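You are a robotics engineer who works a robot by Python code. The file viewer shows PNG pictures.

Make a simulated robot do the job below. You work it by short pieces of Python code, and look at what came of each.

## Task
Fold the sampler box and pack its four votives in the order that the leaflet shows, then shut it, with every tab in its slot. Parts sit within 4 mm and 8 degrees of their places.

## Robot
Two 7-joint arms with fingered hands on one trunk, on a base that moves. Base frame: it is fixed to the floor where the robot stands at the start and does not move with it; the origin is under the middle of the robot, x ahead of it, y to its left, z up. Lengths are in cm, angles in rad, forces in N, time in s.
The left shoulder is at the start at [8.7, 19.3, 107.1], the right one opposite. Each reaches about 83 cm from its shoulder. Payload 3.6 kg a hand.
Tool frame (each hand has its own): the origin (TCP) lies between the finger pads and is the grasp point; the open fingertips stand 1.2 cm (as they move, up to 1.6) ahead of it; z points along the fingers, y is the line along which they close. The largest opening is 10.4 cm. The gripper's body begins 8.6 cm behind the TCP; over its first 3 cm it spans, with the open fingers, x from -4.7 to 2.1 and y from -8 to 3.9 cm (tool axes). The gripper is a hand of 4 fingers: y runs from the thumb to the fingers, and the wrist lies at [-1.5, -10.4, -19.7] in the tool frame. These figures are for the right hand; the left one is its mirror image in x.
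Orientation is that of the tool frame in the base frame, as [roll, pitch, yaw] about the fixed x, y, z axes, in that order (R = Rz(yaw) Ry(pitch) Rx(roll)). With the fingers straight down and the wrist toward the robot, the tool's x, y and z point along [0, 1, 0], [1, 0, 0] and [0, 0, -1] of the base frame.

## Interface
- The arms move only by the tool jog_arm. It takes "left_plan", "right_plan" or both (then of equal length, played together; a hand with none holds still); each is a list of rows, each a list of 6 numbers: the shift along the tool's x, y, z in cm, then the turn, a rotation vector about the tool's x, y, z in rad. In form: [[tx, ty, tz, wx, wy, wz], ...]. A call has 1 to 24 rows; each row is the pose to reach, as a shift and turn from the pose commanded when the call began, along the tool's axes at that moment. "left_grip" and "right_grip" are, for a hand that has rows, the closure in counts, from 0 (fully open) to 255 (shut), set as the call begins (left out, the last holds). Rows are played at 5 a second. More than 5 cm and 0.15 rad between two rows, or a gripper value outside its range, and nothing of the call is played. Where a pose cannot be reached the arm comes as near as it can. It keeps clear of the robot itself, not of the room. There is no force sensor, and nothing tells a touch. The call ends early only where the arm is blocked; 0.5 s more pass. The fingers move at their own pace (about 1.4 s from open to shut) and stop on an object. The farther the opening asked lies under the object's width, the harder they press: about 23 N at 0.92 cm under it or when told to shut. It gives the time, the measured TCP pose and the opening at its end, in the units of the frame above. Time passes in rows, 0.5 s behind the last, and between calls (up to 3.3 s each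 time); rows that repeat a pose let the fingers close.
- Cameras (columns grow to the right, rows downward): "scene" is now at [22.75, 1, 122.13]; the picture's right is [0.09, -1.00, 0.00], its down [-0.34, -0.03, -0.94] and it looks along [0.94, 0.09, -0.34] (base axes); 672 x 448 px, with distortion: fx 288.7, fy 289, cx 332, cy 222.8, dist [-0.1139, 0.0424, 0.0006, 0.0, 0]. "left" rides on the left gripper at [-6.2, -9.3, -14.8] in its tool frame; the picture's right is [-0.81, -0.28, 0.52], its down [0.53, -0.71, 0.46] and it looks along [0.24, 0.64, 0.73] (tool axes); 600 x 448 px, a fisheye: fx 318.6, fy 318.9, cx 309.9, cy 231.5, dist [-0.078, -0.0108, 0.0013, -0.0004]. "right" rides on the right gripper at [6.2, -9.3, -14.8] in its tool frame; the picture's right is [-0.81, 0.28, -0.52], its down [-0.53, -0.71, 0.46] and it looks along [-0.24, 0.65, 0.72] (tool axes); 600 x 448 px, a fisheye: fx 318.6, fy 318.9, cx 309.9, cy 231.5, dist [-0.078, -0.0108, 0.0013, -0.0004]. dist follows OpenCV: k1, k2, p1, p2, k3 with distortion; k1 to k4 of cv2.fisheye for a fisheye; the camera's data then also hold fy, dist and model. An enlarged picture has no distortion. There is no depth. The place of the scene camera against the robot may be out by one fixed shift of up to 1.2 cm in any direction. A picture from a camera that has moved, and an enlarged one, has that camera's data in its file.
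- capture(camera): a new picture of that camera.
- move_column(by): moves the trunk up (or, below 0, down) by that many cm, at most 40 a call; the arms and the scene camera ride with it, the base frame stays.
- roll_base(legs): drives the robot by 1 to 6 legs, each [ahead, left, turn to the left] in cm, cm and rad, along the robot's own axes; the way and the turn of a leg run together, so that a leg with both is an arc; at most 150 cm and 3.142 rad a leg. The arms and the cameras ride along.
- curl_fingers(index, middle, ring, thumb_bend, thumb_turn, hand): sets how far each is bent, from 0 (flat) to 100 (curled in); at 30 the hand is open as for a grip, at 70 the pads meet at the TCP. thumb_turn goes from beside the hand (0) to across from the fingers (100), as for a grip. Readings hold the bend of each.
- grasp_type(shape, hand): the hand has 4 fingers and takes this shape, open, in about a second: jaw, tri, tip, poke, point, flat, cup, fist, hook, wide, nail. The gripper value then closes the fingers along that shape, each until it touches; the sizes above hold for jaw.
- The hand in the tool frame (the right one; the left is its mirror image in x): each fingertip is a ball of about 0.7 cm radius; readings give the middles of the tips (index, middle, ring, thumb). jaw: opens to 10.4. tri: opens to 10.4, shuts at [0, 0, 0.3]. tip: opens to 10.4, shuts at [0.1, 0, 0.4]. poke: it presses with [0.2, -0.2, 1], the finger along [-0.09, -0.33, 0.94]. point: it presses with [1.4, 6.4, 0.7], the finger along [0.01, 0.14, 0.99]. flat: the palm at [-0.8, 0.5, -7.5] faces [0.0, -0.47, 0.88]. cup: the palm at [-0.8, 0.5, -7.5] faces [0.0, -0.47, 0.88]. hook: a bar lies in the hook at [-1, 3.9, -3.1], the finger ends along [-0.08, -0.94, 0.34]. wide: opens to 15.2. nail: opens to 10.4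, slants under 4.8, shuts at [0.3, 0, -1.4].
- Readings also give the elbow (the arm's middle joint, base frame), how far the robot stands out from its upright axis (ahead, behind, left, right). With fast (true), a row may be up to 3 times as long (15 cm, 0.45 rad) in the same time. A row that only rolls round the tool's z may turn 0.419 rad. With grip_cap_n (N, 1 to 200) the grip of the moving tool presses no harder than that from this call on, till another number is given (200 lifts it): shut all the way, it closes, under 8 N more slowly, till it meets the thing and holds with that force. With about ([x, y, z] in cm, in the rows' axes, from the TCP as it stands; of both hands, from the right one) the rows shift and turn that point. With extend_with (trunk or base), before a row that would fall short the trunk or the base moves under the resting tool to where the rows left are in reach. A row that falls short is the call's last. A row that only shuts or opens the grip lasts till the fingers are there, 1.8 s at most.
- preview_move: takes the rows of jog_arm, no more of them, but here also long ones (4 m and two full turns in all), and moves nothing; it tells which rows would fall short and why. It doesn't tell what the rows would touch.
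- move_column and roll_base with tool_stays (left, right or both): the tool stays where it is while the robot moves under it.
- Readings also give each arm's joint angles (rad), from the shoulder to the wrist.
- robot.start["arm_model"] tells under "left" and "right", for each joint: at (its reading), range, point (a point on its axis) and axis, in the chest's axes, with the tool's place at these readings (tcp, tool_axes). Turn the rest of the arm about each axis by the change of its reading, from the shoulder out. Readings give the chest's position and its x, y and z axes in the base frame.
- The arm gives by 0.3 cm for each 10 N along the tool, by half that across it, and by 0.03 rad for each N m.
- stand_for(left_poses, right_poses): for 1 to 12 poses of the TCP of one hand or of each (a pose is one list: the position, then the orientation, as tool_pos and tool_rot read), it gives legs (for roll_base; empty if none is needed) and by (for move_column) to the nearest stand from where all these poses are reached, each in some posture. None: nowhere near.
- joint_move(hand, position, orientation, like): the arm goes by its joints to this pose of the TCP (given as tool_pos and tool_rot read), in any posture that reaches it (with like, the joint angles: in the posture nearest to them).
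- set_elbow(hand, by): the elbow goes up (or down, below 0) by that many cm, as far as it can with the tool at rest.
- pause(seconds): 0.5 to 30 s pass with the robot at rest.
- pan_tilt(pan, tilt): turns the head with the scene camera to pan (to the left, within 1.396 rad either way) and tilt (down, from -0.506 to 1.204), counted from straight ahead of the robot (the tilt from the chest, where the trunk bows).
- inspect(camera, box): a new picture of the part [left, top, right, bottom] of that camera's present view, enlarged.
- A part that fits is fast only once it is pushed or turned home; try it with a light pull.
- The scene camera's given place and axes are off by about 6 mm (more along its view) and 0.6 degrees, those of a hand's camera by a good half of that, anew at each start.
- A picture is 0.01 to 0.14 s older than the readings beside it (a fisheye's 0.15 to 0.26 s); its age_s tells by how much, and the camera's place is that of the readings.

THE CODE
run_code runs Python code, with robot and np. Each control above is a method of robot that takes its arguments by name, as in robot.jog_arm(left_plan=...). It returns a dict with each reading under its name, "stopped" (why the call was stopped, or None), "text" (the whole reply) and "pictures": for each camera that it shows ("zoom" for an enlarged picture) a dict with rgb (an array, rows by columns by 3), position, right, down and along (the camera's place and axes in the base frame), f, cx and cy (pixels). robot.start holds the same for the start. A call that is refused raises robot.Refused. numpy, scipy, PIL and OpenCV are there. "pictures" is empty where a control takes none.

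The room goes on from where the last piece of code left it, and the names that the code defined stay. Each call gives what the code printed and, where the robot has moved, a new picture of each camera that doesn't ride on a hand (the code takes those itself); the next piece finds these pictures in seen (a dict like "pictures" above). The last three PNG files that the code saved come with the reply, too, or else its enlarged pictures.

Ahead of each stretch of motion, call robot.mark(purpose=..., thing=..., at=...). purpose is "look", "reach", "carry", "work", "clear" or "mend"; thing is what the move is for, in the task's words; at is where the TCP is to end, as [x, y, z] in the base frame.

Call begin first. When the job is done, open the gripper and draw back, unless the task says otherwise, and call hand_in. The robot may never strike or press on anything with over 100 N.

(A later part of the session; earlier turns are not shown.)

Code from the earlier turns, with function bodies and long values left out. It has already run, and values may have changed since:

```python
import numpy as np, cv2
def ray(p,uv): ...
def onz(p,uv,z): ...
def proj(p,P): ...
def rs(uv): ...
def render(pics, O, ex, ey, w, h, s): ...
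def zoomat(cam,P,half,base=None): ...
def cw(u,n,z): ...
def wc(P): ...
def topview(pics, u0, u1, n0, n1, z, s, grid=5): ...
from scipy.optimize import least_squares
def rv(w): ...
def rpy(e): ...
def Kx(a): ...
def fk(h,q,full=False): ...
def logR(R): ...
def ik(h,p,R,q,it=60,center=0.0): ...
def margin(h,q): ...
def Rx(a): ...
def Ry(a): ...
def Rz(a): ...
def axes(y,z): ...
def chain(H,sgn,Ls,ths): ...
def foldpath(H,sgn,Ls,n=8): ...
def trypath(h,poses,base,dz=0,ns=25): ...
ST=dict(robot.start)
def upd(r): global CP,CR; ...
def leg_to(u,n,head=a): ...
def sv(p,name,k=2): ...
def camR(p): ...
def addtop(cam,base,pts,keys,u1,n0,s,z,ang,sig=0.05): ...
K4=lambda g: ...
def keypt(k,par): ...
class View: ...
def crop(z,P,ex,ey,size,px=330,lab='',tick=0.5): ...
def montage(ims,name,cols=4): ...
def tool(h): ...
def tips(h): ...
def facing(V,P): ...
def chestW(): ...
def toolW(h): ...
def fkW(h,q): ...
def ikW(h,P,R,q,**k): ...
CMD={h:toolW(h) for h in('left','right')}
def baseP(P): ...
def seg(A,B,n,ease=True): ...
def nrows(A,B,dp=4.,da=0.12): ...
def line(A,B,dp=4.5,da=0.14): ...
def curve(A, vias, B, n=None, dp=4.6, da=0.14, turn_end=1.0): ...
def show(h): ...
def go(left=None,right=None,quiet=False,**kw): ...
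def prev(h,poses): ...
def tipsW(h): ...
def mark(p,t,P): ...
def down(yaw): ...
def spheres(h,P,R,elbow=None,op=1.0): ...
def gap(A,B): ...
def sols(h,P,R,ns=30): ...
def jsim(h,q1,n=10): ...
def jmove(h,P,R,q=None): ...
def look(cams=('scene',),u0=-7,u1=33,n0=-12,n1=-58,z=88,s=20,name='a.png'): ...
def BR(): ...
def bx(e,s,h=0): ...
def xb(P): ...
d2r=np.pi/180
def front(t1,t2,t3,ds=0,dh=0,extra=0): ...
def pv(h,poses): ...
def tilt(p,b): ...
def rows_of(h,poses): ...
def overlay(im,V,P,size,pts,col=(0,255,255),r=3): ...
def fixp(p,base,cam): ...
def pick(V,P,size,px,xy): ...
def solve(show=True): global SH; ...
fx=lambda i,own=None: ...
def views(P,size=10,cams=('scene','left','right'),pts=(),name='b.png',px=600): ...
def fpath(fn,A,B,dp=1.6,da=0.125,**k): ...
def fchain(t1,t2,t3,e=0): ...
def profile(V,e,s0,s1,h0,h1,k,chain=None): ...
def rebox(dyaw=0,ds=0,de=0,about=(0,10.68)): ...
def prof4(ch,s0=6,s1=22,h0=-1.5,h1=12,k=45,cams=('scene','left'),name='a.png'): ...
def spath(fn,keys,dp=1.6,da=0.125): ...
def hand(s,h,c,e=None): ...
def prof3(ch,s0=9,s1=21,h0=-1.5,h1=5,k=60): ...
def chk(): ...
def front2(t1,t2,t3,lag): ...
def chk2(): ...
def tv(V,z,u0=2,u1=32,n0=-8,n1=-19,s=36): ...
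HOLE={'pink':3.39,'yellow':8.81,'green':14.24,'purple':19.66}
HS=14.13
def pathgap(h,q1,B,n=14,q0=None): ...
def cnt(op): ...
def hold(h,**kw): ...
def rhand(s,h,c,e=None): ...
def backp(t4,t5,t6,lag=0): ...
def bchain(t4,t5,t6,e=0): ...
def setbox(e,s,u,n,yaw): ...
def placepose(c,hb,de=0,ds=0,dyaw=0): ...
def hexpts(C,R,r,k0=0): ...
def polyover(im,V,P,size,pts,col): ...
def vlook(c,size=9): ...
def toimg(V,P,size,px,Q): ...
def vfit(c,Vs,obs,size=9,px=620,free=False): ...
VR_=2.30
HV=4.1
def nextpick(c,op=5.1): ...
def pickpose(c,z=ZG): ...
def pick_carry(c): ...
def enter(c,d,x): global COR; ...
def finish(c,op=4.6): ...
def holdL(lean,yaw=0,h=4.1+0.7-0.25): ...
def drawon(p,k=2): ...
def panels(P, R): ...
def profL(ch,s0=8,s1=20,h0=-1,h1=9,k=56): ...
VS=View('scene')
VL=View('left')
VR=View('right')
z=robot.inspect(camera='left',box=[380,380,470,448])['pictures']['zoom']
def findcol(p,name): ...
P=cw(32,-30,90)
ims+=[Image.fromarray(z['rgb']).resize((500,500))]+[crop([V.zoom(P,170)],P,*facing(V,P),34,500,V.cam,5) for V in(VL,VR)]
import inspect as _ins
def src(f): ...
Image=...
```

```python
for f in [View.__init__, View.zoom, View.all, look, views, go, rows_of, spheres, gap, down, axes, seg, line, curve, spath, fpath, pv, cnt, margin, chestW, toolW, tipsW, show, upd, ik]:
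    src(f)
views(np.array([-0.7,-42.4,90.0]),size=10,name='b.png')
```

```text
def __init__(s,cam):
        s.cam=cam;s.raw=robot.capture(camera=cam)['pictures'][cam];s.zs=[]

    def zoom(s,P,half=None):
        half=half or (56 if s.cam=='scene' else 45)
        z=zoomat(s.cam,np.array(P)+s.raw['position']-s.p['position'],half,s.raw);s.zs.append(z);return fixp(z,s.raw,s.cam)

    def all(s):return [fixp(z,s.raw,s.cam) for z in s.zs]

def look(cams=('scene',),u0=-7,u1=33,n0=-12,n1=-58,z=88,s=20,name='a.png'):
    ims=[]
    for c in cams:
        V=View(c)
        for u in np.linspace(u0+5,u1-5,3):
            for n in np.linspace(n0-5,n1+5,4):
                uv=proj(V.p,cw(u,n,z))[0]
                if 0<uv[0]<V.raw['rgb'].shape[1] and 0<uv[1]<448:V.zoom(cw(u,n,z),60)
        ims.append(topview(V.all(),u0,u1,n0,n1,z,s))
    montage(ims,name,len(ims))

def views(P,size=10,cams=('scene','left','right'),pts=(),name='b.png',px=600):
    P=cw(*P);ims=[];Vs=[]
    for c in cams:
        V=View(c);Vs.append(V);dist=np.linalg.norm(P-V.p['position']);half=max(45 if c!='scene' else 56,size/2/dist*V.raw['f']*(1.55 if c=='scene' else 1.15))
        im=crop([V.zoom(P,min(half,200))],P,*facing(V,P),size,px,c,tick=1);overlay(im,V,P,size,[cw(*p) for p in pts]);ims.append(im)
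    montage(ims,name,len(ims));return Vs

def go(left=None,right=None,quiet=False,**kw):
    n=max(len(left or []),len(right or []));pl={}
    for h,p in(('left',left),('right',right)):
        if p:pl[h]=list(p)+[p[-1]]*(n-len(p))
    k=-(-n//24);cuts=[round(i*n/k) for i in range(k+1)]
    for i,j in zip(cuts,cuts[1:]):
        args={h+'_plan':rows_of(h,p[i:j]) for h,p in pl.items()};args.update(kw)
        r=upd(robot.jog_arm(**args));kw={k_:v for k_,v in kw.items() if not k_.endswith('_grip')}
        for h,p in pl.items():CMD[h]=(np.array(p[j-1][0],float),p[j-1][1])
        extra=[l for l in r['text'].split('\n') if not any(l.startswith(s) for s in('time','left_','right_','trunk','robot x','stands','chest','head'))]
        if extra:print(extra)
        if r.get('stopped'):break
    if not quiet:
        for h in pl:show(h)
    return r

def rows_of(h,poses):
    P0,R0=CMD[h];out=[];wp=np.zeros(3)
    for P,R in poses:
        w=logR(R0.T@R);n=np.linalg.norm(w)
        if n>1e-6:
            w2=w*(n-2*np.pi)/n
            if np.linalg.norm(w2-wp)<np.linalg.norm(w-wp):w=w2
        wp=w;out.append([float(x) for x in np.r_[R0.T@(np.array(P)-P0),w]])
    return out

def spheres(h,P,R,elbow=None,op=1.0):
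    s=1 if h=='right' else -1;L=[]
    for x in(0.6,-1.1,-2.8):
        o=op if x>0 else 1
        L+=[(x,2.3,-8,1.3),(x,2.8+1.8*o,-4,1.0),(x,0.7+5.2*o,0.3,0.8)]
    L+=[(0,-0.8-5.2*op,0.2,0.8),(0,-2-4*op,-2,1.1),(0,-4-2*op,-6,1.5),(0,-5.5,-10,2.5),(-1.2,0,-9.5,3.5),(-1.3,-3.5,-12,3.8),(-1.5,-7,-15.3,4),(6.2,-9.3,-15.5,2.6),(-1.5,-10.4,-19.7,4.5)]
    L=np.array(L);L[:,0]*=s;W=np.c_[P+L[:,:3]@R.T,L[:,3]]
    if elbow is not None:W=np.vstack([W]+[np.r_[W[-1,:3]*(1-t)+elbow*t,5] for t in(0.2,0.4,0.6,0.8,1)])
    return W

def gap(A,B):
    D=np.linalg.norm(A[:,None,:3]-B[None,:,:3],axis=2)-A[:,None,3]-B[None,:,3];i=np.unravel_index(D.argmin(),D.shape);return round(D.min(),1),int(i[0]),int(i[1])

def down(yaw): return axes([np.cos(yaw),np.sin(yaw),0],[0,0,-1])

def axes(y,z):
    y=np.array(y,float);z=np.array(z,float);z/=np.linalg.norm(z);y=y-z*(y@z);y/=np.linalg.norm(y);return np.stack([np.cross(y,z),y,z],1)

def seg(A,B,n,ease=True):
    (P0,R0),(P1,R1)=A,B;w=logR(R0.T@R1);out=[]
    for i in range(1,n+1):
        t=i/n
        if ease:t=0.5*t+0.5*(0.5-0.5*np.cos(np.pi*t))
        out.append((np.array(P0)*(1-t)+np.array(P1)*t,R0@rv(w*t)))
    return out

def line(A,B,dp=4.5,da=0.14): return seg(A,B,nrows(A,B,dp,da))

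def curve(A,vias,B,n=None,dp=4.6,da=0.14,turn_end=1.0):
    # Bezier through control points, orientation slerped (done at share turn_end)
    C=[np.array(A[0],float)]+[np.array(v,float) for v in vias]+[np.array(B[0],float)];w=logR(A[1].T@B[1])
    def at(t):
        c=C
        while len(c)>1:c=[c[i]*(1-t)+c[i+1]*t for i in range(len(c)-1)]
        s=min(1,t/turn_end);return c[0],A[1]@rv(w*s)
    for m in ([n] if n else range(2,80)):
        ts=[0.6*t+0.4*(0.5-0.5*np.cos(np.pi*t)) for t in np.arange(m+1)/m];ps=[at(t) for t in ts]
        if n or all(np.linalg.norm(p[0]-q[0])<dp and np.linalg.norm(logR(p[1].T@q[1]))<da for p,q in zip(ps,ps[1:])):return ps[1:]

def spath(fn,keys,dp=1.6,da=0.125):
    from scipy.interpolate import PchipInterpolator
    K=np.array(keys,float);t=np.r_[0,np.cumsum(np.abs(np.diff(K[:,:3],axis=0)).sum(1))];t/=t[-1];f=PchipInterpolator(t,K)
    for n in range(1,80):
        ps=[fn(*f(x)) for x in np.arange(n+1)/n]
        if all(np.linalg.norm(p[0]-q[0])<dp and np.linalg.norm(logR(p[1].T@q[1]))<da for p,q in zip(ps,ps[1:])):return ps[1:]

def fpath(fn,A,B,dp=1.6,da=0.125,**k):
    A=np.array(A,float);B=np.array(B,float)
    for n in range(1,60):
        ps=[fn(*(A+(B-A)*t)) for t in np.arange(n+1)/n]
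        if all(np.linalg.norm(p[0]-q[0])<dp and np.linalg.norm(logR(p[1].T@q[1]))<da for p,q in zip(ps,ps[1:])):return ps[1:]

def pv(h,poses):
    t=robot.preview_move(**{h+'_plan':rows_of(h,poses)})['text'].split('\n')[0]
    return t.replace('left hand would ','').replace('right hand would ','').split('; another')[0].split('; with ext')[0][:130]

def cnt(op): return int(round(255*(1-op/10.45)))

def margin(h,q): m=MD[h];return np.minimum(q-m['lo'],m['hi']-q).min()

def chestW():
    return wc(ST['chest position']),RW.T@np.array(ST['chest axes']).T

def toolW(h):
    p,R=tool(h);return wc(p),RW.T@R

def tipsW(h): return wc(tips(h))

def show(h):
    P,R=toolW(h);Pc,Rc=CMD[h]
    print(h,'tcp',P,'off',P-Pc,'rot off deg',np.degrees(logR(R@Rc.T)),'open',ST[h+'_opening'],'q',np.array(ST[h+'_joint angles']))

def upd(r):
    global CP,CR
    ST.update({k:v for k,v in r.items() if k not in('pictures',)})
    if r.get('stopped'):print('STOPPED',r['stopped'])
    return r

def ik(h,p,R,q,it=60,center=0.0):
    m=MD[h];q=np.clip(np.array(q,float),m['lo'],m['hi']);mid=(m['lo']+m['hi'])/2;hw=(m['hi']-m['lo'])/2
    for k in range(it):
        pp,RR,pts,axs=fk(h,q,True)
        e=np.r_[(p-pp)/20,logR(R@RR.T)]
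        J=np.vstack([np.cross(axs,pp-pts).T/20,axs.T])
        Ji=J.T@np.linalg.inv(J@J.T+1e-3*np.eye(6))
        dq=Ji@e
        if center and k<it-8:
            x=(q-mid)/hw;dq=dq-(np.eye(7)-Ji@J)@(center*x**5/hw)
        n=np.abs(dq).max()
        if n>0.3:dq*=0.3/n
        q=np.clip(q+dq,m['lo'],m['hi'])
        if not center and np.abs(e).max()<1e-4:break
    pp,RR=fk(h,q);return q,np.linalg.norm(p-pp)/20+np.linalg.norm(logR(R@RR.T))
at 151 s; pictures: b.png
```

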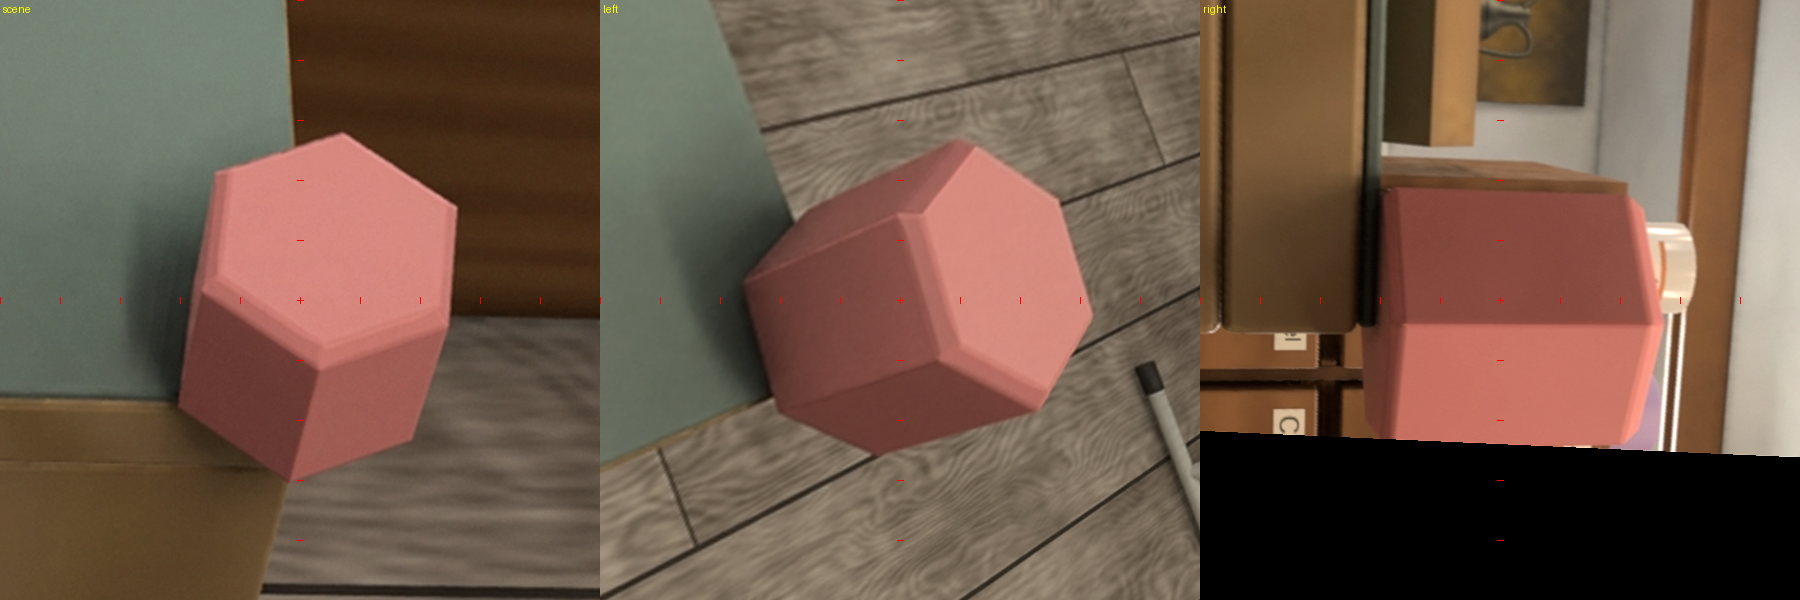

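```python
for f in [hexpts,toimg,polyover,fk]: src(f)
print(VR_)
Pk=np.array([-0.7,-42.4,90.0])
Vs=views(Pk,size=10,name='b.png')
def hexfit(Vs,P,size,px,obs,c0,R0,prior_tilt=0.3,camsig=(3,12,12)):
    # generic: centre c (mid-height), R (z along axis towards 't' end); obs (cam,kind,xy), kinds t,b (shoulder corners), T,B (end face corners)
    def model(x):
        R=rv(x[3:6])@R0;c=c0+x[:3]
        ang=np.arange(6)*np.pi/3
        ring=lambda r,z:[c+R@[r*np.cos(t),r*np.sin(t),z] for t in ang]
        return dict(t=ring(2.3,HV/2-0.25),b=ring(2.3,-HV/2+0.25),T=ring(2.05,HV/2),B=ring(2.05,-HV/2)),c,R
    x0=np.zeros(6+2*len(Vs))
    Pb=cw(*P)
    for it in range(3):
        m0=model(x0)[0]
        idx=[int(np.argmin(np.linalg.norm(toimg(Vs[i],Pb,size,px,m0[k])-xy,axis=1))) for i,k,xy in obs]
        def f(x):
            m=model(x)[0];r=[(toimg(Vs[i],Pb,size,px,[m[k][j]])[0]+x[6+2*i:8+2*i]-xy)/2 for (i,k,xy),j in zip(obs,idx)]
            return np.concatenate(r+[x[3:5]/prior_tilt]+[x[6+2*i:8+2*i]/camsig[i] for i in range(len(Vs))])
        s=least_squares(f,x0,loss='soft_l1');x0=s.x
    m,c,R=model(s.x);print('cost',round(s.cost,1),'c',c,'axis',R[:,2],'corner dir',R[:,0],np.degrees(np.arctan2(R[1,0],R[0,0])),'cam',s.x[6:]);print(np.round(s.fun[:2*len(obs)]*2).reshape(-1,2).T)
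    return c,R
obs=[(0,'t',(215,172)),(0,'t',(343,133)),(0,'t',(457,208)),(0,'t',(447,326)),(0,'t',(320,369)),(0,'t',(202,290)),(0,'b',(179,405)),(0,'b',(292,481)),(0,'b',(413,439)),
(1,'t',(360,138)),(1,'t',(299,214)),(1,'t',(339,361)),(1,'t',(440,411)),(1,'b',(144,282)),(1,'b',(178,413)),(1,'b',(277,456)),
(2,'t',(448,324)),(2,'b',(204,323)),(2,'t',(428,196)),(2,'b',(196,189))]
cP,RP=hexfit(Vs,Pk,10,600,obs,np.array([-0.7,-42.4,90.0]),Rz(-0.1))
```

```text
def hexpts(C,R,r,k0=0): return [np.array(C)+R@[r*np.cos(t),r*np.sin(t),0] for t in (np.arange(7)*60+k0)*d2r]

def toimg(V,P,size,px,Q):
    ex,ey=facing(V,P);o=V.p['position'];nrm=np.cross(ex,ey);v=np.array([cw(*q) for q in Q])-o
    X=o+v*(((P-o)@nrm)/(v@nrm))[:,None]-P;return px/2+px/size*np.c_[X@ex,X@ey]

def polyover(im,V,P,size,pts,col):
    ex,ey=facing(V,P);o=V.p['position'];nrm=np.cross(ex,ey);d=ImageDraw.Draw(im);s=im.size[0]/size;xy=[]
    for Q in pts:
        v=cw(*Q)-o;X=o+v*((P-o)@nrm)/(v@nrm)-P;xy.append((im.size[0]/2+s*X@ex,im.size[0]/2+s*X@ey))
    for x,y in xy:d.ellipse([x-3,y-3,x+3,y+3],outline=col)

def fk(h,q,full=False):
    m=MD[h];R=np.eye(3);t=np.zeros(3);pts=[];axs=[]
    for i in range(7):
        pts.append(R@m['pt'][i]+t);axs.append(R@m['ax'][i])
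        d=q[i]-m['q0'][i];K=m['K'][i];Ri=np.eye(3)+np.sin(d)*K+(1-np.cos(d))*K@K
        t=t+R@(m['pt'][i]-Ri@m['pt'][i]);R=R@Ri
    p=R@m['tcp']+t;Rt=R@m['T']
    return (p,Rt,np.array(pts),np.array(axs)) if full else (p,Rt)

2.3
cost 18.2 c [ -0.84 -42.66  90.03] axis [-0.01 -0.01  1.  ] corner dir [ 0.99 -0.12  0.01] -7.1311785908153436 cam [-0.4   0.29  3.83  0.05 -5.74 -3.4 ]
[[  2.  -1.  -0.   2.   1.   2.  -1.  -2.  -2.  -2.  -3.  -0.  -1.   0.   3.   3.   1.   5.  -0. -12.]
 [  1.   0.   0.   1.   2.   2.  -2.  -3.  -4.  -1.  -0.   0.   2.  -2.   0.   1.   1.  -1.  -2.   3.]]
at 151 s; pictures: b.png
```

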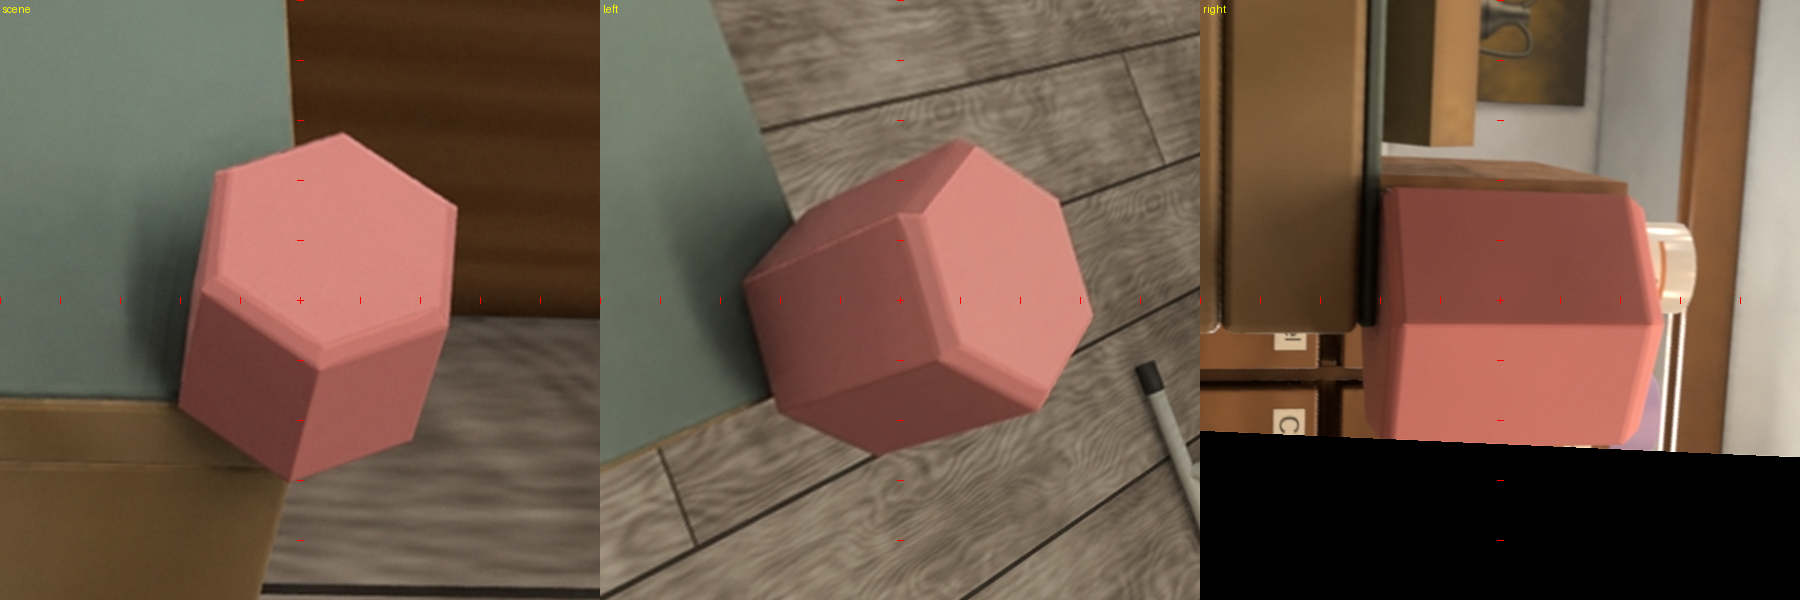

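```python
Pb=np.array([34,-29.5,91.0])
ims=[];VB=[]
for c in ['scene','left']:
    V=View(c);VB.append(V)
    for dn in (-9,0,9):
        for du in (-5,5):
            V.zoom(cw(*(Pb+[du,dn,0])),56 if c=='scene' else 80)
    im=crop(V.all(),cw(*Pb),*facing(V,cw(*Pb)),32,1400,c,tick=2).crop((0,300,1400,1100));im.save(f'box_{c}.png')
print([wc(V.p['position']) for V in VB])
print(toolW('right'))
```

```text
[array([-29.8 , -34.83, 136.57]), array([ -0.81, -24.91, 105.5 ])]
(array([ -3.29, -32.22,  94.33]), array([[ 0.  ,  0.  ,  1.  ],
       [ 0.22,  0.97, -0.01],
       [-0.97,  0.22,  0.  ]]))
at 151 s; pictures: box_scene.png, box_left.png
```

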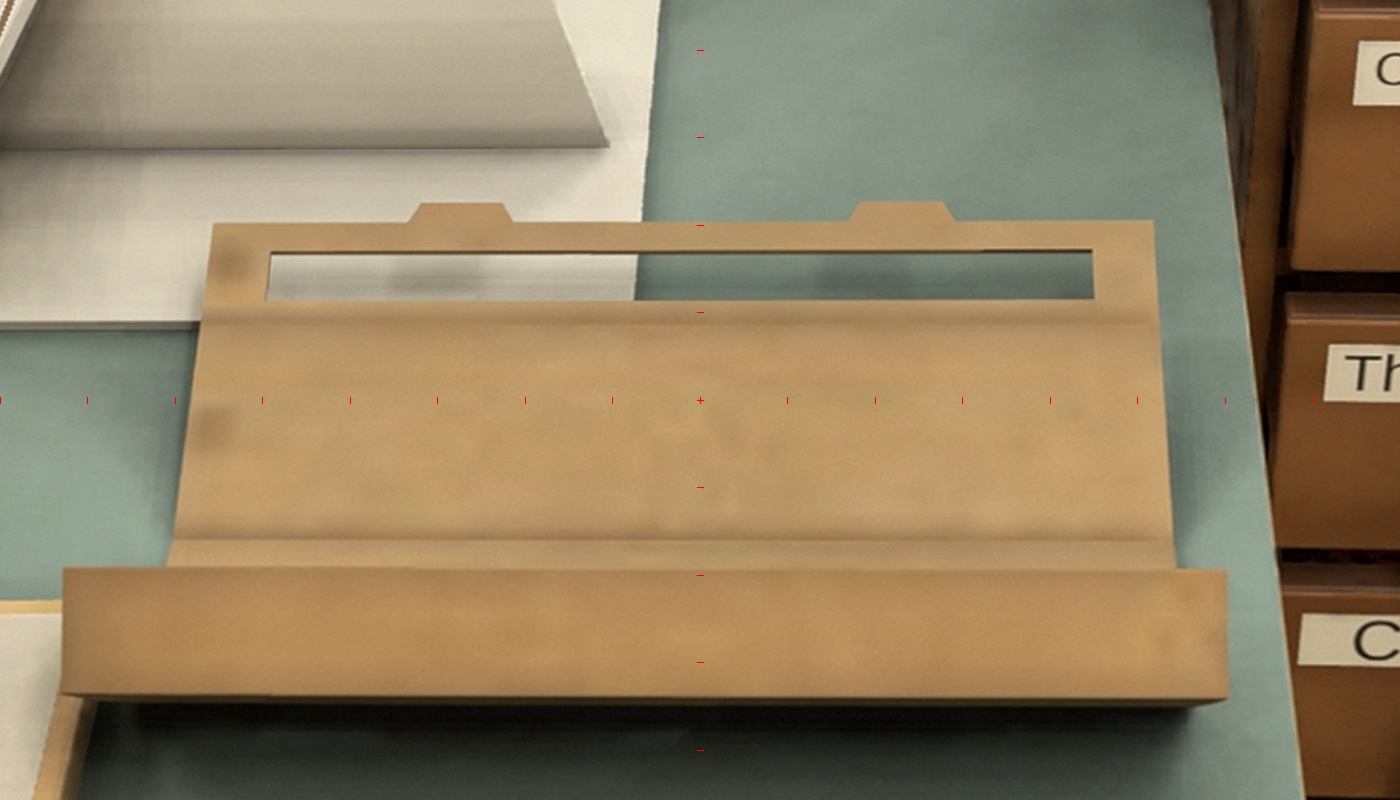

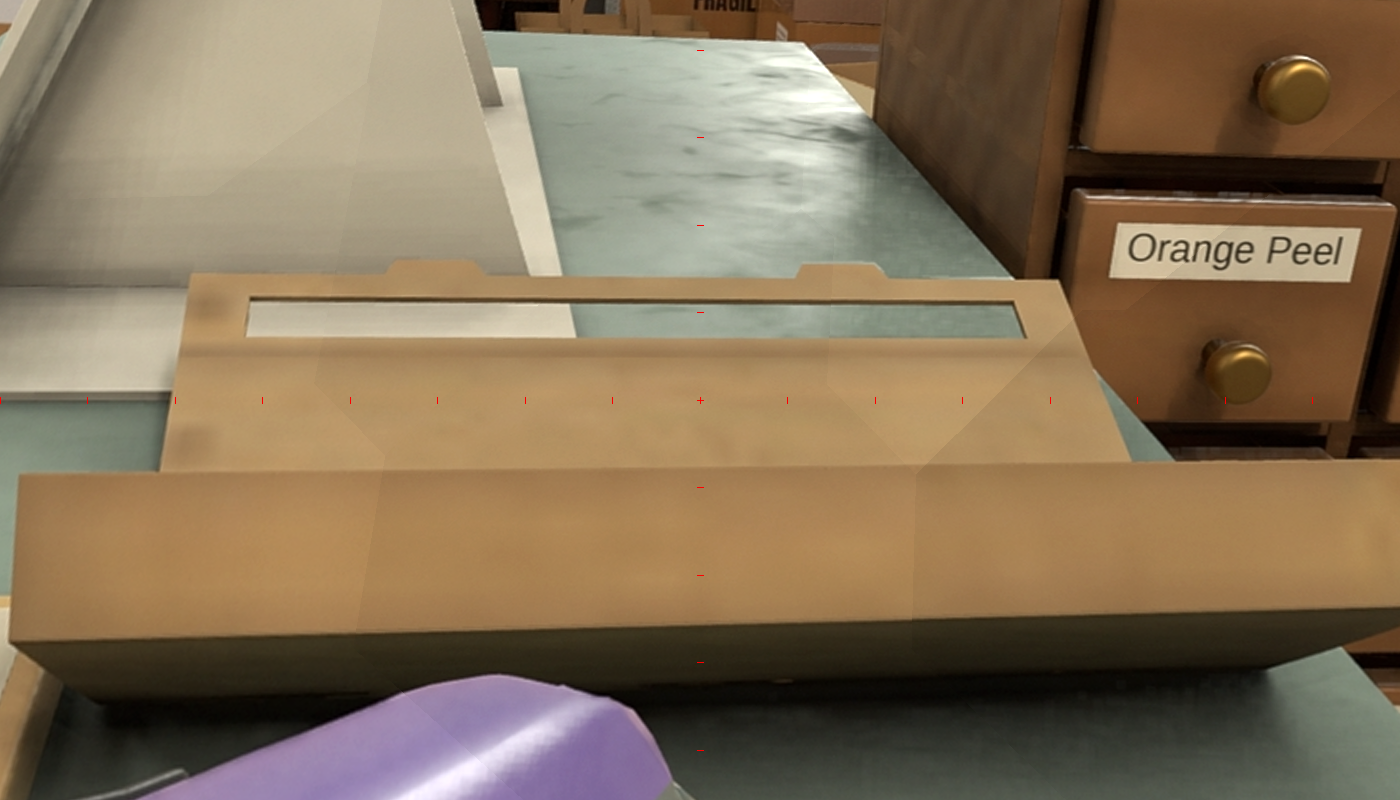

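```python
LE=23.05
def prof(phi,t4,t5,t6):
    # (s,h) relative to H4 (mid-planes); phi = tilt of the base (front side up)
    d=lambda c:np.array([np.cos(c*d2r),np.sin(c*d2r)])
    P={'H4':np.zeros(2)};P['H1']=-6.85*d(-phi);P['H2']=P['H1']+2.4*d(90-phi);P['H3']=P['H2']+6.03*d(-phi)
    P['H5']=5.6*d(t4-phi);P['H6']=P['H5']+6.17*d(t4+t5-phi);P['F']=P['H6']+2.97*d(t4+t5+t6-phi);return P
def boxpt(x,k,e):
    s,h=prof(*x[4:8])[k];return np.array(x[:3])+Rz(x[3]*d2r)@[e,-s,h]
def boxfit(Vs,Pc,size,px,obs,x0,sig,camsig=(2,8,8)):
    x0=np.array(x0,float);n=len(x0)
    def f(x):
        r=[(toimg(Vs[i],cw(*Pc),size,px,[boxpt(x,k,e)])[0]+x[n+2*i:n+2+2*i]-xy)/2 for i,k,e,xy in obs]
        return np.concatenate(r+[(x[:n]-x0)/sig]+[x[n+2*i:n+2+2*i]/camsig[i] for i in range(len(Vs))])
    s=least_squares(f,np.r_[x0,np.zeros(2*len(Vs))],loss='soft_l1');print('cost',round(s.cost,1),s.x);print(np.round(s.fun[:2*len(obs)]*2).reshape(-1,2).T);return s.x[:n]
o=lambda x,y:(x,y+300)
obs=[(0,'F',LE,o(214,224)),(0,'F',0,o(1154,221)),(0,'H6',LE,o(203,322)),(0,'H6',0,o(1158,323)),(0,'H5',LE,o(174,540)),(0,'H5',0,o(1173,540)),(0,'H2',LE,o(64,568)),(0,'H2',0,o(1227,569)),(0,'H1',LE,o(62,694)),(0,'H1',0,o(1227,698)),(0,'H4',0,o(1190,707)),
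(1,'F',LE,o(191,273)),(1,'F',0,o(1058,280)),(1,'H6',LE,o(180,350)),(1,'H6',0,o(1088,352)),(1,'H2',LE,o(20,475)),(1,'H1',LE,o(9,641)),(1,'H4',LE,o(103,703)),(1,'H4',0,o(1266,669))]
XB=boxfit(VB,Pb,32,1400,obs,[28,-41,88.04,90,45,45,20,20],np.array([10,10,0.1,10,50,50,50,50]))
for k in ['H1','H2','H3','H4','H5','H6','F']:print(k,boxpt(XB,k,0),boxpt(XB,k,LE))
```

```text
cost 31.3 [ 27.26 -40.54  87.81  91.98  42.56  45.36  18.53  -0.41  -0.05  -1.16   6.79  -6.04]
[[ -3.  -1.  -4.   1.  -2.  -0.   2.  -0.   1.   2.   3.   3.   1.   0.   0.   1.  -1.  -3.  -2.]
 [ -3.  -2.  -2.  -4.  -0.   1.   6.   7.   1.   1.   3.   3.   2.   4.   2.  -6. -16.  -0.  -2.]]
H1 [ 22.22 -40.72  92.45] [ 21.42 -17.68  92.45]
H2 [ 23.84 -40.66  94.22] [ 23.05 -17.62  94.22]
H3 [ 28.28 -40.51  90.14] [ 27.48 -17.47  90.14]
H4 [ 27.26 -40.54  87.81] [ 26.47 -17.51  87.81]
H5 [ 32.85 -40.35  88.09] [ 32.06 -17.31  88.09]
H6 [ 38.59 -40.15  90.33] [ 37.8  -17.12  90.33]
F [ 41.37 -40.06  91.39] [ 40.57 -17.02  91.39]
at 151 s; pictures: none, as the robot has not moved
```

```python
def rollpose(P,yaw,alpha,roll):
    # side grasp: horizontal heading yaw, hand tilted up by alpha at roll 0 (x down); roll about the horizontal heading
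    R0=Rz(yaw*d2r)@Rx(roll*d2r)@Ry(-alpha*d2r)@axes([0,1,0],[1,0,0])
    return np.array(P,float)-R0@[0,0,0.4],R0
def track(h,poses,q=None,verbose=True):
    q=np.array(ST[h+'_joint angles']) if q is None else q;out=[]
    for P,R in poses:
        q2,e=ikW(h,P,R,q,it=20,center=1.0);out.append((q2,e,np.abs(q2-q).max()));q=q2
    if verbose:print('max err',round(max(o[1] for o in out),3),'min margin',round(min(margin(h,o[0]) for o in out),2),'max step',round(max(o[2] for o in out),2),'end q',q)
    return [o[0] for o in out]
print(CMD['right'])
cG=cP+[0,0.12,0.15]
G=rollpose(cG,-7.1,8,0);PG=(G[0]-G[1]@[0,0,5.0],G[1])
A=CMD['right']
p1=curve(A,[A[0]+[-5,-1,0],PG[0]+[-2,3,1]],PG)
p2=line(PG,G,dp=2)
SET=np.array([2.2,-24,87.95+2.05-0.15])
def flip(t):
    P=cG*(1-t)+SET*t+np.array([-3*np.sin(np.pi*t),0,0])+[0,0,2.5+3*np.sin(np.pi*t)]
    return rollpose(P,-7.1+t*27,8,180*t)
p3=[flip(t) for t in np.linspace(0,1,27)]
qs=track('right',p1+p2+p3)
print(np.array(qs)[::3])
print(len(p1),pv('right',p1+p2));print(pv('right',p1[-1:]+p2[-1:]+p3[::2]))
```

```text
(array([ -3.3 , -32.17,  94.18]), array([[ 0.  ,  0.01,  1.  ],
       [ 0.22,  0.97, -0.01],
       [-0.97,  0.22,  0.  ]]))
max err 0.0 min margin 0.24 max step 0.38 end q [ 0.39 -0.16 -1.09  1.34  1.71  1.39 -0.07]
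[[ 0.12  0.5  -0.95  1.95  1.17  0.47 -2.46]
 [-0.15  0.43 -0.56  1.82  0.37  0.45 -1.9 ]
 [-0.09  0.36 -0.47  1.79  0.14  0.37 -1.66]
 [-0.08  0.34 -0.45  1.84  0.09  0.38 -1.51]
 [-0.02  0.32 -0.56  1.73  0.25  0.65 -1.4 ]
 [ 0.07  0.3  -0.72  1.61  0.47  0.91 -1.3 ]
 [ 0.16  0.23 -0.86  1.5   0.63  1.14 -1.14]
 [ 0.21  0.12 -0.92  1.4   0.76  1.3  -0.93]
 [ 0.24  0.01 -0.97  1.33  0.91  1.39 -0.71]
 [ 0.28 -0.08 -1.01  1.28  1.11  1.44 -0.49]
 [ 0.33 -0.13 -1.05  1.28  1.35  1.45 -0.3 ]
 [ 0.37 -0.16 -1.09  1.32  1.62  1.41 -0.12]]
4 every row is in reach
every row is in reach
at 151 s; pictures: scene
```

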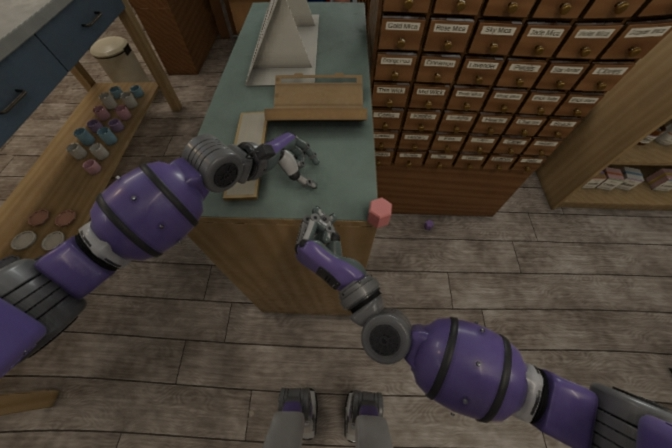

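```python
import re
mark('mend','pink votive',G[0])
r=upd(robot.grasp_type(shape='tri',hand='right'));print(ST['right_fingertips'],ST['right_opening'],ST['right_bend'])
CMD['right']=(CMD['right'][0],CMD['right'][1])
if ST['right_opening']>9:
    p1=curve(CMD['right'],[A[0]+[-6,-1,0],PG[0]+[-2.5,3,1]],PG,n=7)
    go(right=p1,right_grip=cnt(5.9),grip_cap_n=8);print(ST['right_fingertips']);print(tipsW('right'))
    tp=np.array(ST['right_fingertips'])
    Vs=views(cP,size=12,pts=[G[0]+G[1]@t for t in tp[[0,1,3]]])
```

```text
[[0.6, 5.55, 0.44], [-0.89, 5.02, 0.31], [-2.53, -0.79, -5.54], [-0.23, -5.29, 0.25]] 9.5 [32.0, 37.0, 96.0, 32.0, 99.0]
["right joints allow a turn about the tool's z of: [3.142, -0.175]"]
right tcp [ -6.18 -41.95  89.66] off [-0.04 -0.07  0.23] rot off deg [-0.01  0.11 -0.24] open 5.92 q [ 0.27  0.73 -1.2   1.83  1.23  0.83 -2.5 ]
[[0.96, 3.68, 0.41], [-0.95, 3.67, 0.47], [-2.47, -0.7, -5.44], [0.04, -3.8, 0.31]]
[[ -5.18 -38.37  88.76]
 [ -5.38 -38.35  90.66]
 [-11.95 -41.91  91.36]
 [ -6.36 -45.76  89.66]]
at 154 s; pictures: scene, b.png
```

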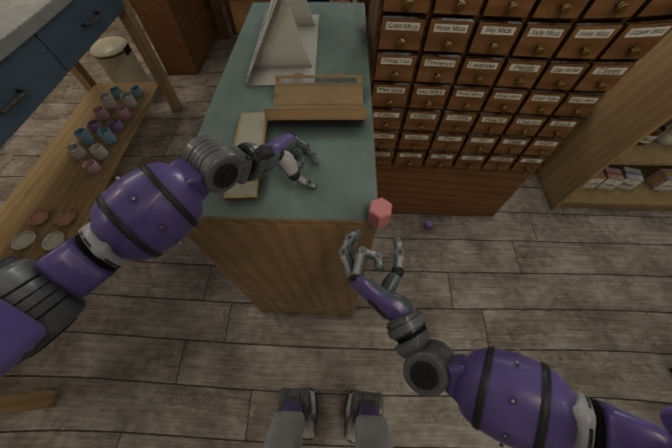

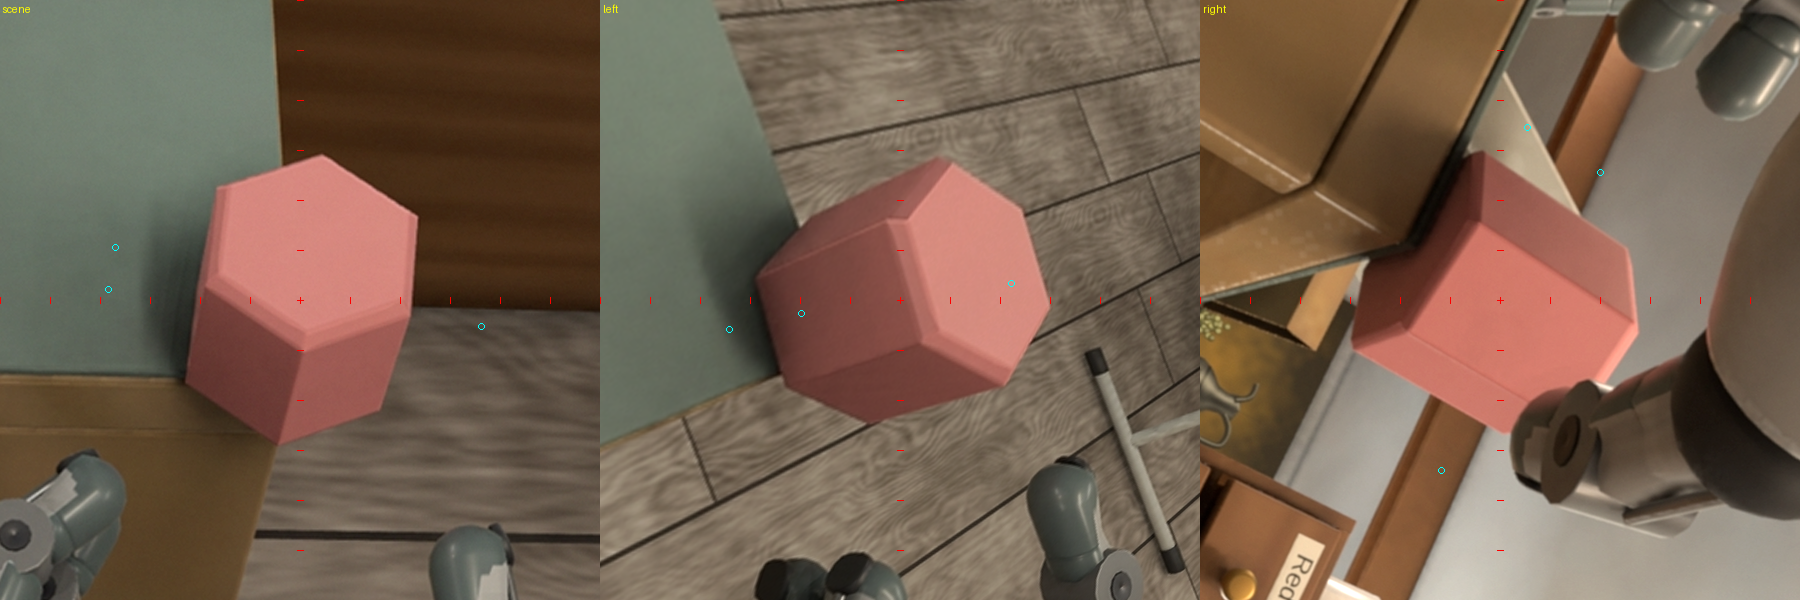

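```python
cG=cP+[0,0.17,0.15];G=rollpose(cG,-7.1,8,0)
go(right=seg(CMD['right'],G,4))
tp=np.array(ST['right_fingertips']);print(tp,tipsW('right'))
Vs=views(cP,size=12,pts=[G[0]+G[1]@t for t in tp[[0,1,3]]])
```

```text
["right joints allow a turn about the tool's z of: [6.283, -0.175]"]
right tcp [ -1.26 -42.59  90.14] off [-0.03 -0.15  0.01] rot off deg [ 0.09  0.09 -0.29] open 5.92 q [ 0.36  0.71 -1.15  1.78  1.26  0.74 -2.44]
[[ 0.96  3.68  0.41]
 [-0.95  3.67  0.47]
 [-2.47 -0.7  -5.44]
 [ 0.04 -3.8   0.31]] [[ -0.26 -39.01  89.25]
 [ -0.46 -38.99  91.15]
 [ -7.03 -42.55  91.84]
 [ -1.44 -46.4   90.14]]
at 155 s; pictures: scene, b.png
```

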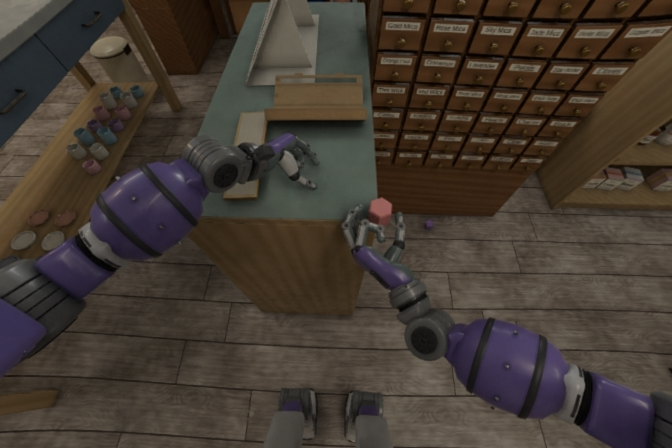

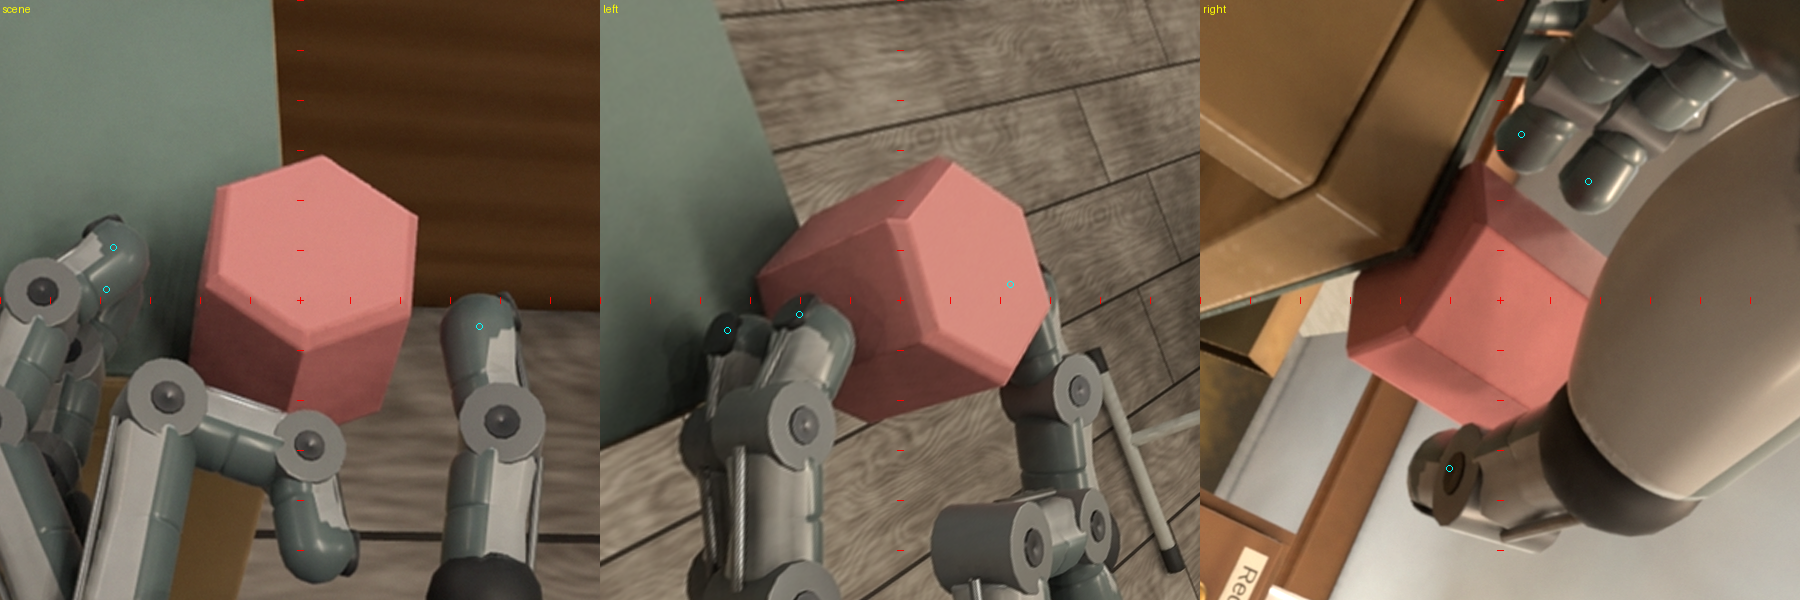

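```python
hold('right',right_grip=255,grip_cap_n=9)
tp=np.array(ST['right_fingertips']);print(tipsW('right'),ST['right_bend'])
Vs=views(cP,size=12,pts=[G[0]+G[1]@t for t in tp[[0,1,3]]])
```

```text
right tcp [ -1.29 -42.61  90.14] off [-0.06 -0.17  0.01] rot off deg [-0.01  0.11 -0.24] open 3.52 q [ 0.36  0.71 -1.15  1.78  1.26  0.74 -2.45]
[[0.84, 2.28, 0.38], [-0.96, 2.33, 0.38], [-2.53, -0.78, -6.02], [-0.06, -2.73, 0.28]] 156.7
[[ -0.51 -40.41  89.36]
 [ -0.75 -40.33  91.14]
 [ -7.65 -42.58  91.82]
 [ -1.37 -45.35  90.24]] [57.0, 58.0, 98.0, 55.0, 100.0]
at 157 s; pictures: scene, b.png
```

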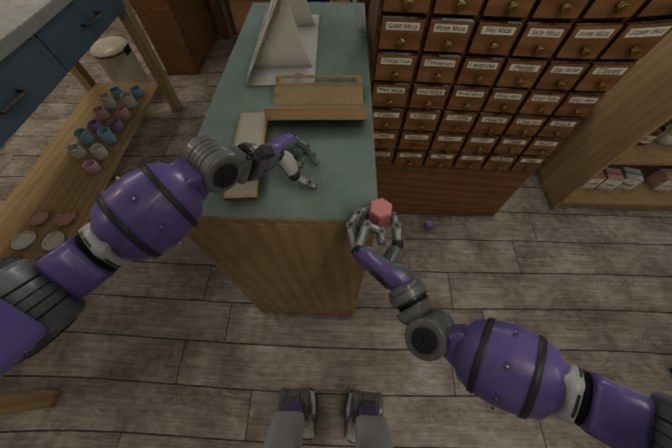

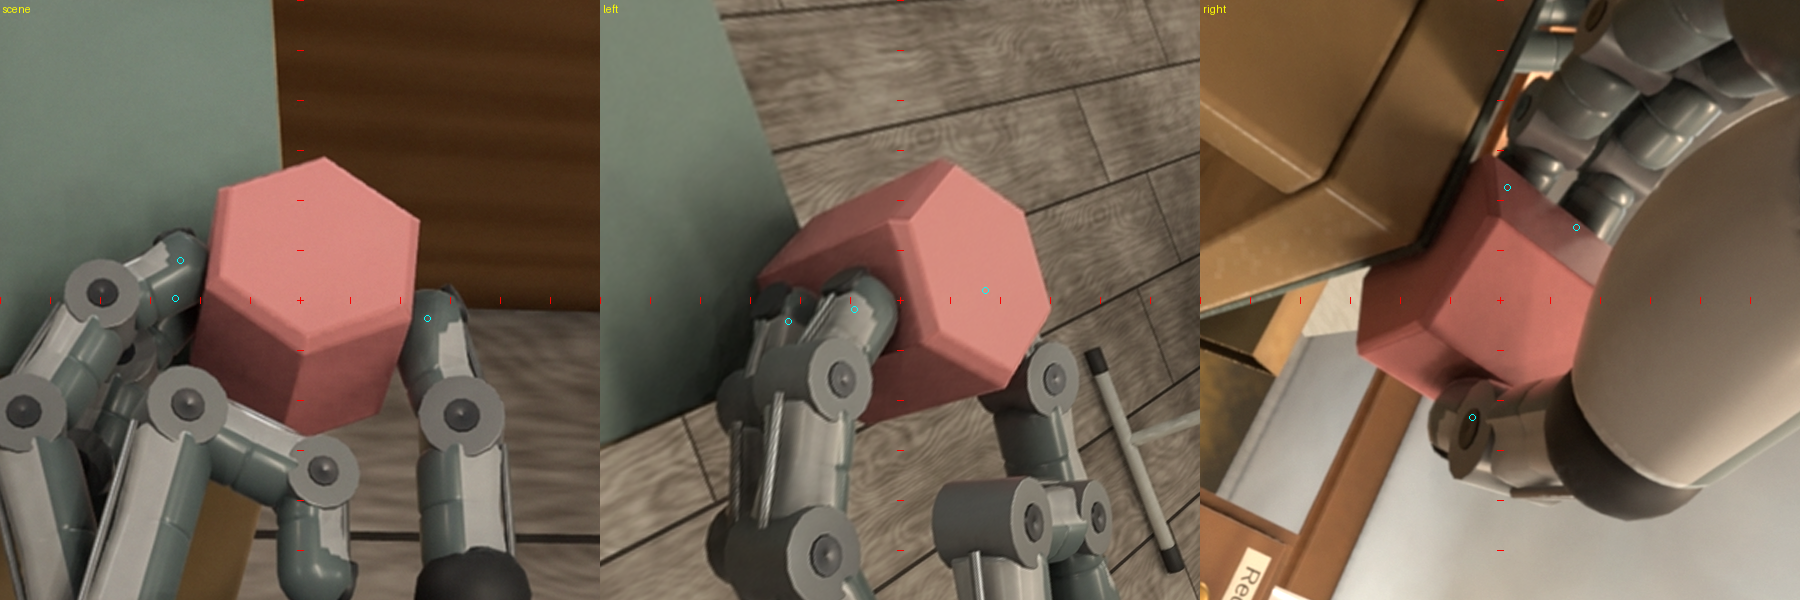

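```python
def cropray(V,P,size,px,xy):
    Pb=cw(*P);ex,ey=facing(V,Pb);Q=Pb+(xy[0]-px/2)*size/px*ex+(xy[1]-px/2)*size/px*ey
    o=wc(V.p['position']);d=wc(Q)-o;return o,d/np.linalg.norm(d)
def onplane(o,d,P,nrm): return o+d*((np.array(P)-o)@nrm)/(d@nrm)
Pc,Rc=CMD['right']
for nm,xy,xo in [('ringPIP',(187,404),-3.4),('ringDIP',(323,470),-3.2),('midDIP',(102,291),-1.6),('midPIP',(22,410),-1.8),('thumbIP',(460,413),-0.7)]:
    o_,d_=cropray(Vs[0],cP,12,600,xy);Q=onplane(o_,d_,Pc+Rc@[xo,0,0],Rc[:,0]);print(nm,Rc.T@(Q-Pc))
INR=dict(c=Rc.T@(cP+[0,-0.04,0]-Pc),R=Rc.T@Rz(-7.1*d2r));print(INR)
def setpose(u,n,head,tilt,lift=0):
    Rv_=Rz(head*d2r)@Ry(tilt*d2r)@Rx(np.pi);R=Rv_@INR['R'].T
    zc=87.95+2.05*np.cos(tilt*d2r)+2.1*abs(np.sin(tilt*d2r))+lift
    return np.array([u,n,zc])-R@INR['c'],R
for u_,hd,tl in [(0.7,10,0),(0.7,10,8),(0.7,20,8),(1.0,15,10)]:
    P_,R_=setpose(u_,-23,hd,tl);print(u_,hd,tl,[ (P_+R_@q).round(1) for q in ([-2.6,2.2,-3.4],[-2.9,3.2,-8],[-0.96,2.33,0.38],[-1.1,3.8,-0.6],[-1.2,5,-3])])
    qq,e_=ikW('right',P_,R_,[0.39,-0.16,-1.09,1.34,1.71,1.39,-0.07],center=1.0);print(qq,round(e_,3))
```

```text
ringPIP [-3.4   1.99 -3.59]
ringDIP [-3.2  -0.62 -4.44]
midDIP [-1.6   3.78 -0.78]
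midPIP [-1.8   4.96 -3.5 ]
thumbIP [-0.7  -3.43 -1.92]
{'c': array([ 0.15, -0.21,  0.4 ]), 'R': array([[ 0.14, -0.  , -0.99],
       [ 0.  ,  1.  ,  0.  ],
       [ 0.99,  0.  ,  0.14]])}
0.7 10 0 [array([ -3. , -26.1,  87.8]), array([ -7.3, -27.9,  88.1]), array([  1. , -25.5,  88.9]), array([  0.2, -27.2,  88.9]), array([ -1.9, -28.7,  89.1])]
[ 0.43 -0.32 -1.12  1.02  1.7   1.59  0.11] 0.0
0.7 10 8 [array([ -3.2, -26.1,  88.7]), array([ -7.5, -27.9,  89.7]), array([  0.8, -25.6,  89.2]), array([  0.1, -27.2,  89.3]), array([ -2. , -28.8,  89.9])]
[ 0.41 -0.31 -1.1   1.16  1.79  1.59 -0.09] 0.0
0.7 20 8 [array([ -2.6, -26.8,  88.7]), array([ -6.5, -29.3,  89.7]), array([  1.3, -25.5,  89.2]), array([  0.8, -27.2,  89.3]), array([ -0.9, -29.1,  89.9])]
[ 0.36 -0.18 -1.09  1.35  1.8   1.41 -0.19] 0.0
1.0 15 10 [array([ -2.7, -26.5,  88.9]), array([ -6.7, -28.6,  90. ]), array([  1.3, -25.5,  89.3]), array([  0.7, -27.2,  89.5]), array([ -1.2, -29. ,  90.1])]
[ 0.39 -0.24 -1.09  1.28  1.82  1.5  -0.19] 0.0
at 157 s; pictures: none, as the robot has not moved
```

```python
def bpt(x,e,s,h):
    # point of the tube in box coordinates for pose x=(u,n,z of H4 at e=0, yaw, tilt)
    return np.array(x[:3])+Rz(x[3]*d2r)@Rx(x[4]*d2r)@np.array([e,17.53-s,h+0.085])
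print([bpt(XB,e,HS,2.41) for e in HOLE.values()],bpt(XB,0,10.68,2.32))
cH=bpt(XB,11.525,HS,2.41)
for sh in (10,14,18):
  for yaw in (92,):
    for lean in (0,10):
        R=down(yaw*d2r)@Ry(-lean*d2r);P=np.array([cH[0]-sh,cH[1],89.5])
        ss=sols('left',P,R,16);print(sh,yaw,lean,R[:,2],[(q.round(2),round(margin('left',q),2)) for q in ss[:2]])
for sh in (0,14):
  for lean in (0,25):
    R=down(0)@Ry(-lean*d2r);P=np.array([11-sh,-32.5,89.3]);ss=sols('left',P,R,16);print('end',sh,lean,R[:,2],[(q.round(2),round(margin('left',q),2)) for q in ss[:2]])
```

```text
[array([ 26.33, -37.18,  91.95]), array([ 26.14, -31.77,  91.95]), array([ 25.95, -26.34,  91.95]), array([ 25.77, -20.92,  91.95])] [ 23.84 -40.66  94.22]
10 92 0 [ 0.  0. -1.] []
10 92 10 [ 0.17  0.01 -0.98] [(array([ 1.58, -0.13, -1.9 ,  0.63, -2.01,  1.61, -0.58]), np.float64(0.27)), (array([ 1.42, -0.12, -1.4 ,  0.63,  0.59, -1.74,  2.44]), np.float64(0.27))]
14 92 0 [ 0.  0. -1.] [(array([ 1.62, -0.1 , -1.94,  0.73, -1.85,  1.7 , -0.62]), np.float64(0.3)), (array([ 1.54, -0.08, -1.74,  0.73,  1.08, -1.77,  2.49]), np.float64(0.23))]
14 92 10 [ 0.17  0.01 -0.98] [(array([ 1.66, -0.02, -2.  ,  1.  , -1.91,  1.65, -0.35]), np.float64(0.36)), (array([ 0.94, -0.35, -0.3 ,  1.  ,  2.39,  1.86, -1.19]), np.float64(0.05))]
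18 92 0 [ 0.  0. -1.] [(array([ 1.69, -0.  , -2.03,  1.06, -1.75,  1.69, -0.41]), np.float64(0.31)), (array([ 1.62,  0.03, -1.89,  1.06,  1.26, -1.77,  2.71]), np.float64(0.24))]
18 92 10 [ 0.17  0.01 -0.98] [(array([ 1.71,  0.04, -2.06,  1.24, -1.85,  1.66, -0.18]), np.float64(0.35)), (array([ 1.46,  0.11, -1.65,  1.24,  0.88, -1.91,  2.83]), np.float64(0.1))]
end 0 0 [ 0.  0. -1.] [(array([ 1.  ,  0.31, -1.02,  1.6 ,  0.24, -1.38,  0.99]), np.float64(0.63)), (array([ 1.62,  0.39, -1.88,  1.6 , -2.51,  1.11, -1.55]), np.float64(0.36))]
end 0 25 [ 0.   -0.42 -0.91] [(array([ 1.11,  0.59, -1.25,  1.65,  0.54, -0.84,  1.31]), np.float64(0.87)), (array([ 0.81,  0.42, -0.78,  1.65,  0.47, -1.01,  0.94]), np.float64(0.83))]
end 14 0 [ 0.  0. -1.] [(array([ 1.14,  0.53, -1.51,  2.1 ,  0.26, -1.59,  1.52]), np.float64(0.41)), (array([ 0.53,  0.28, -0.84,  2.1 , -0.11, -1.64,  0.87]), np.float64(0.37))]
end 14 25 [ 0.   -0.42 -0.91] [(array([ 0.46,  0.56, -0.76,  2.15,  0.23, -1.16,  1.12]), np.float64(0.36))]
at 157 s; pictures: none, as the robot has not moved
```

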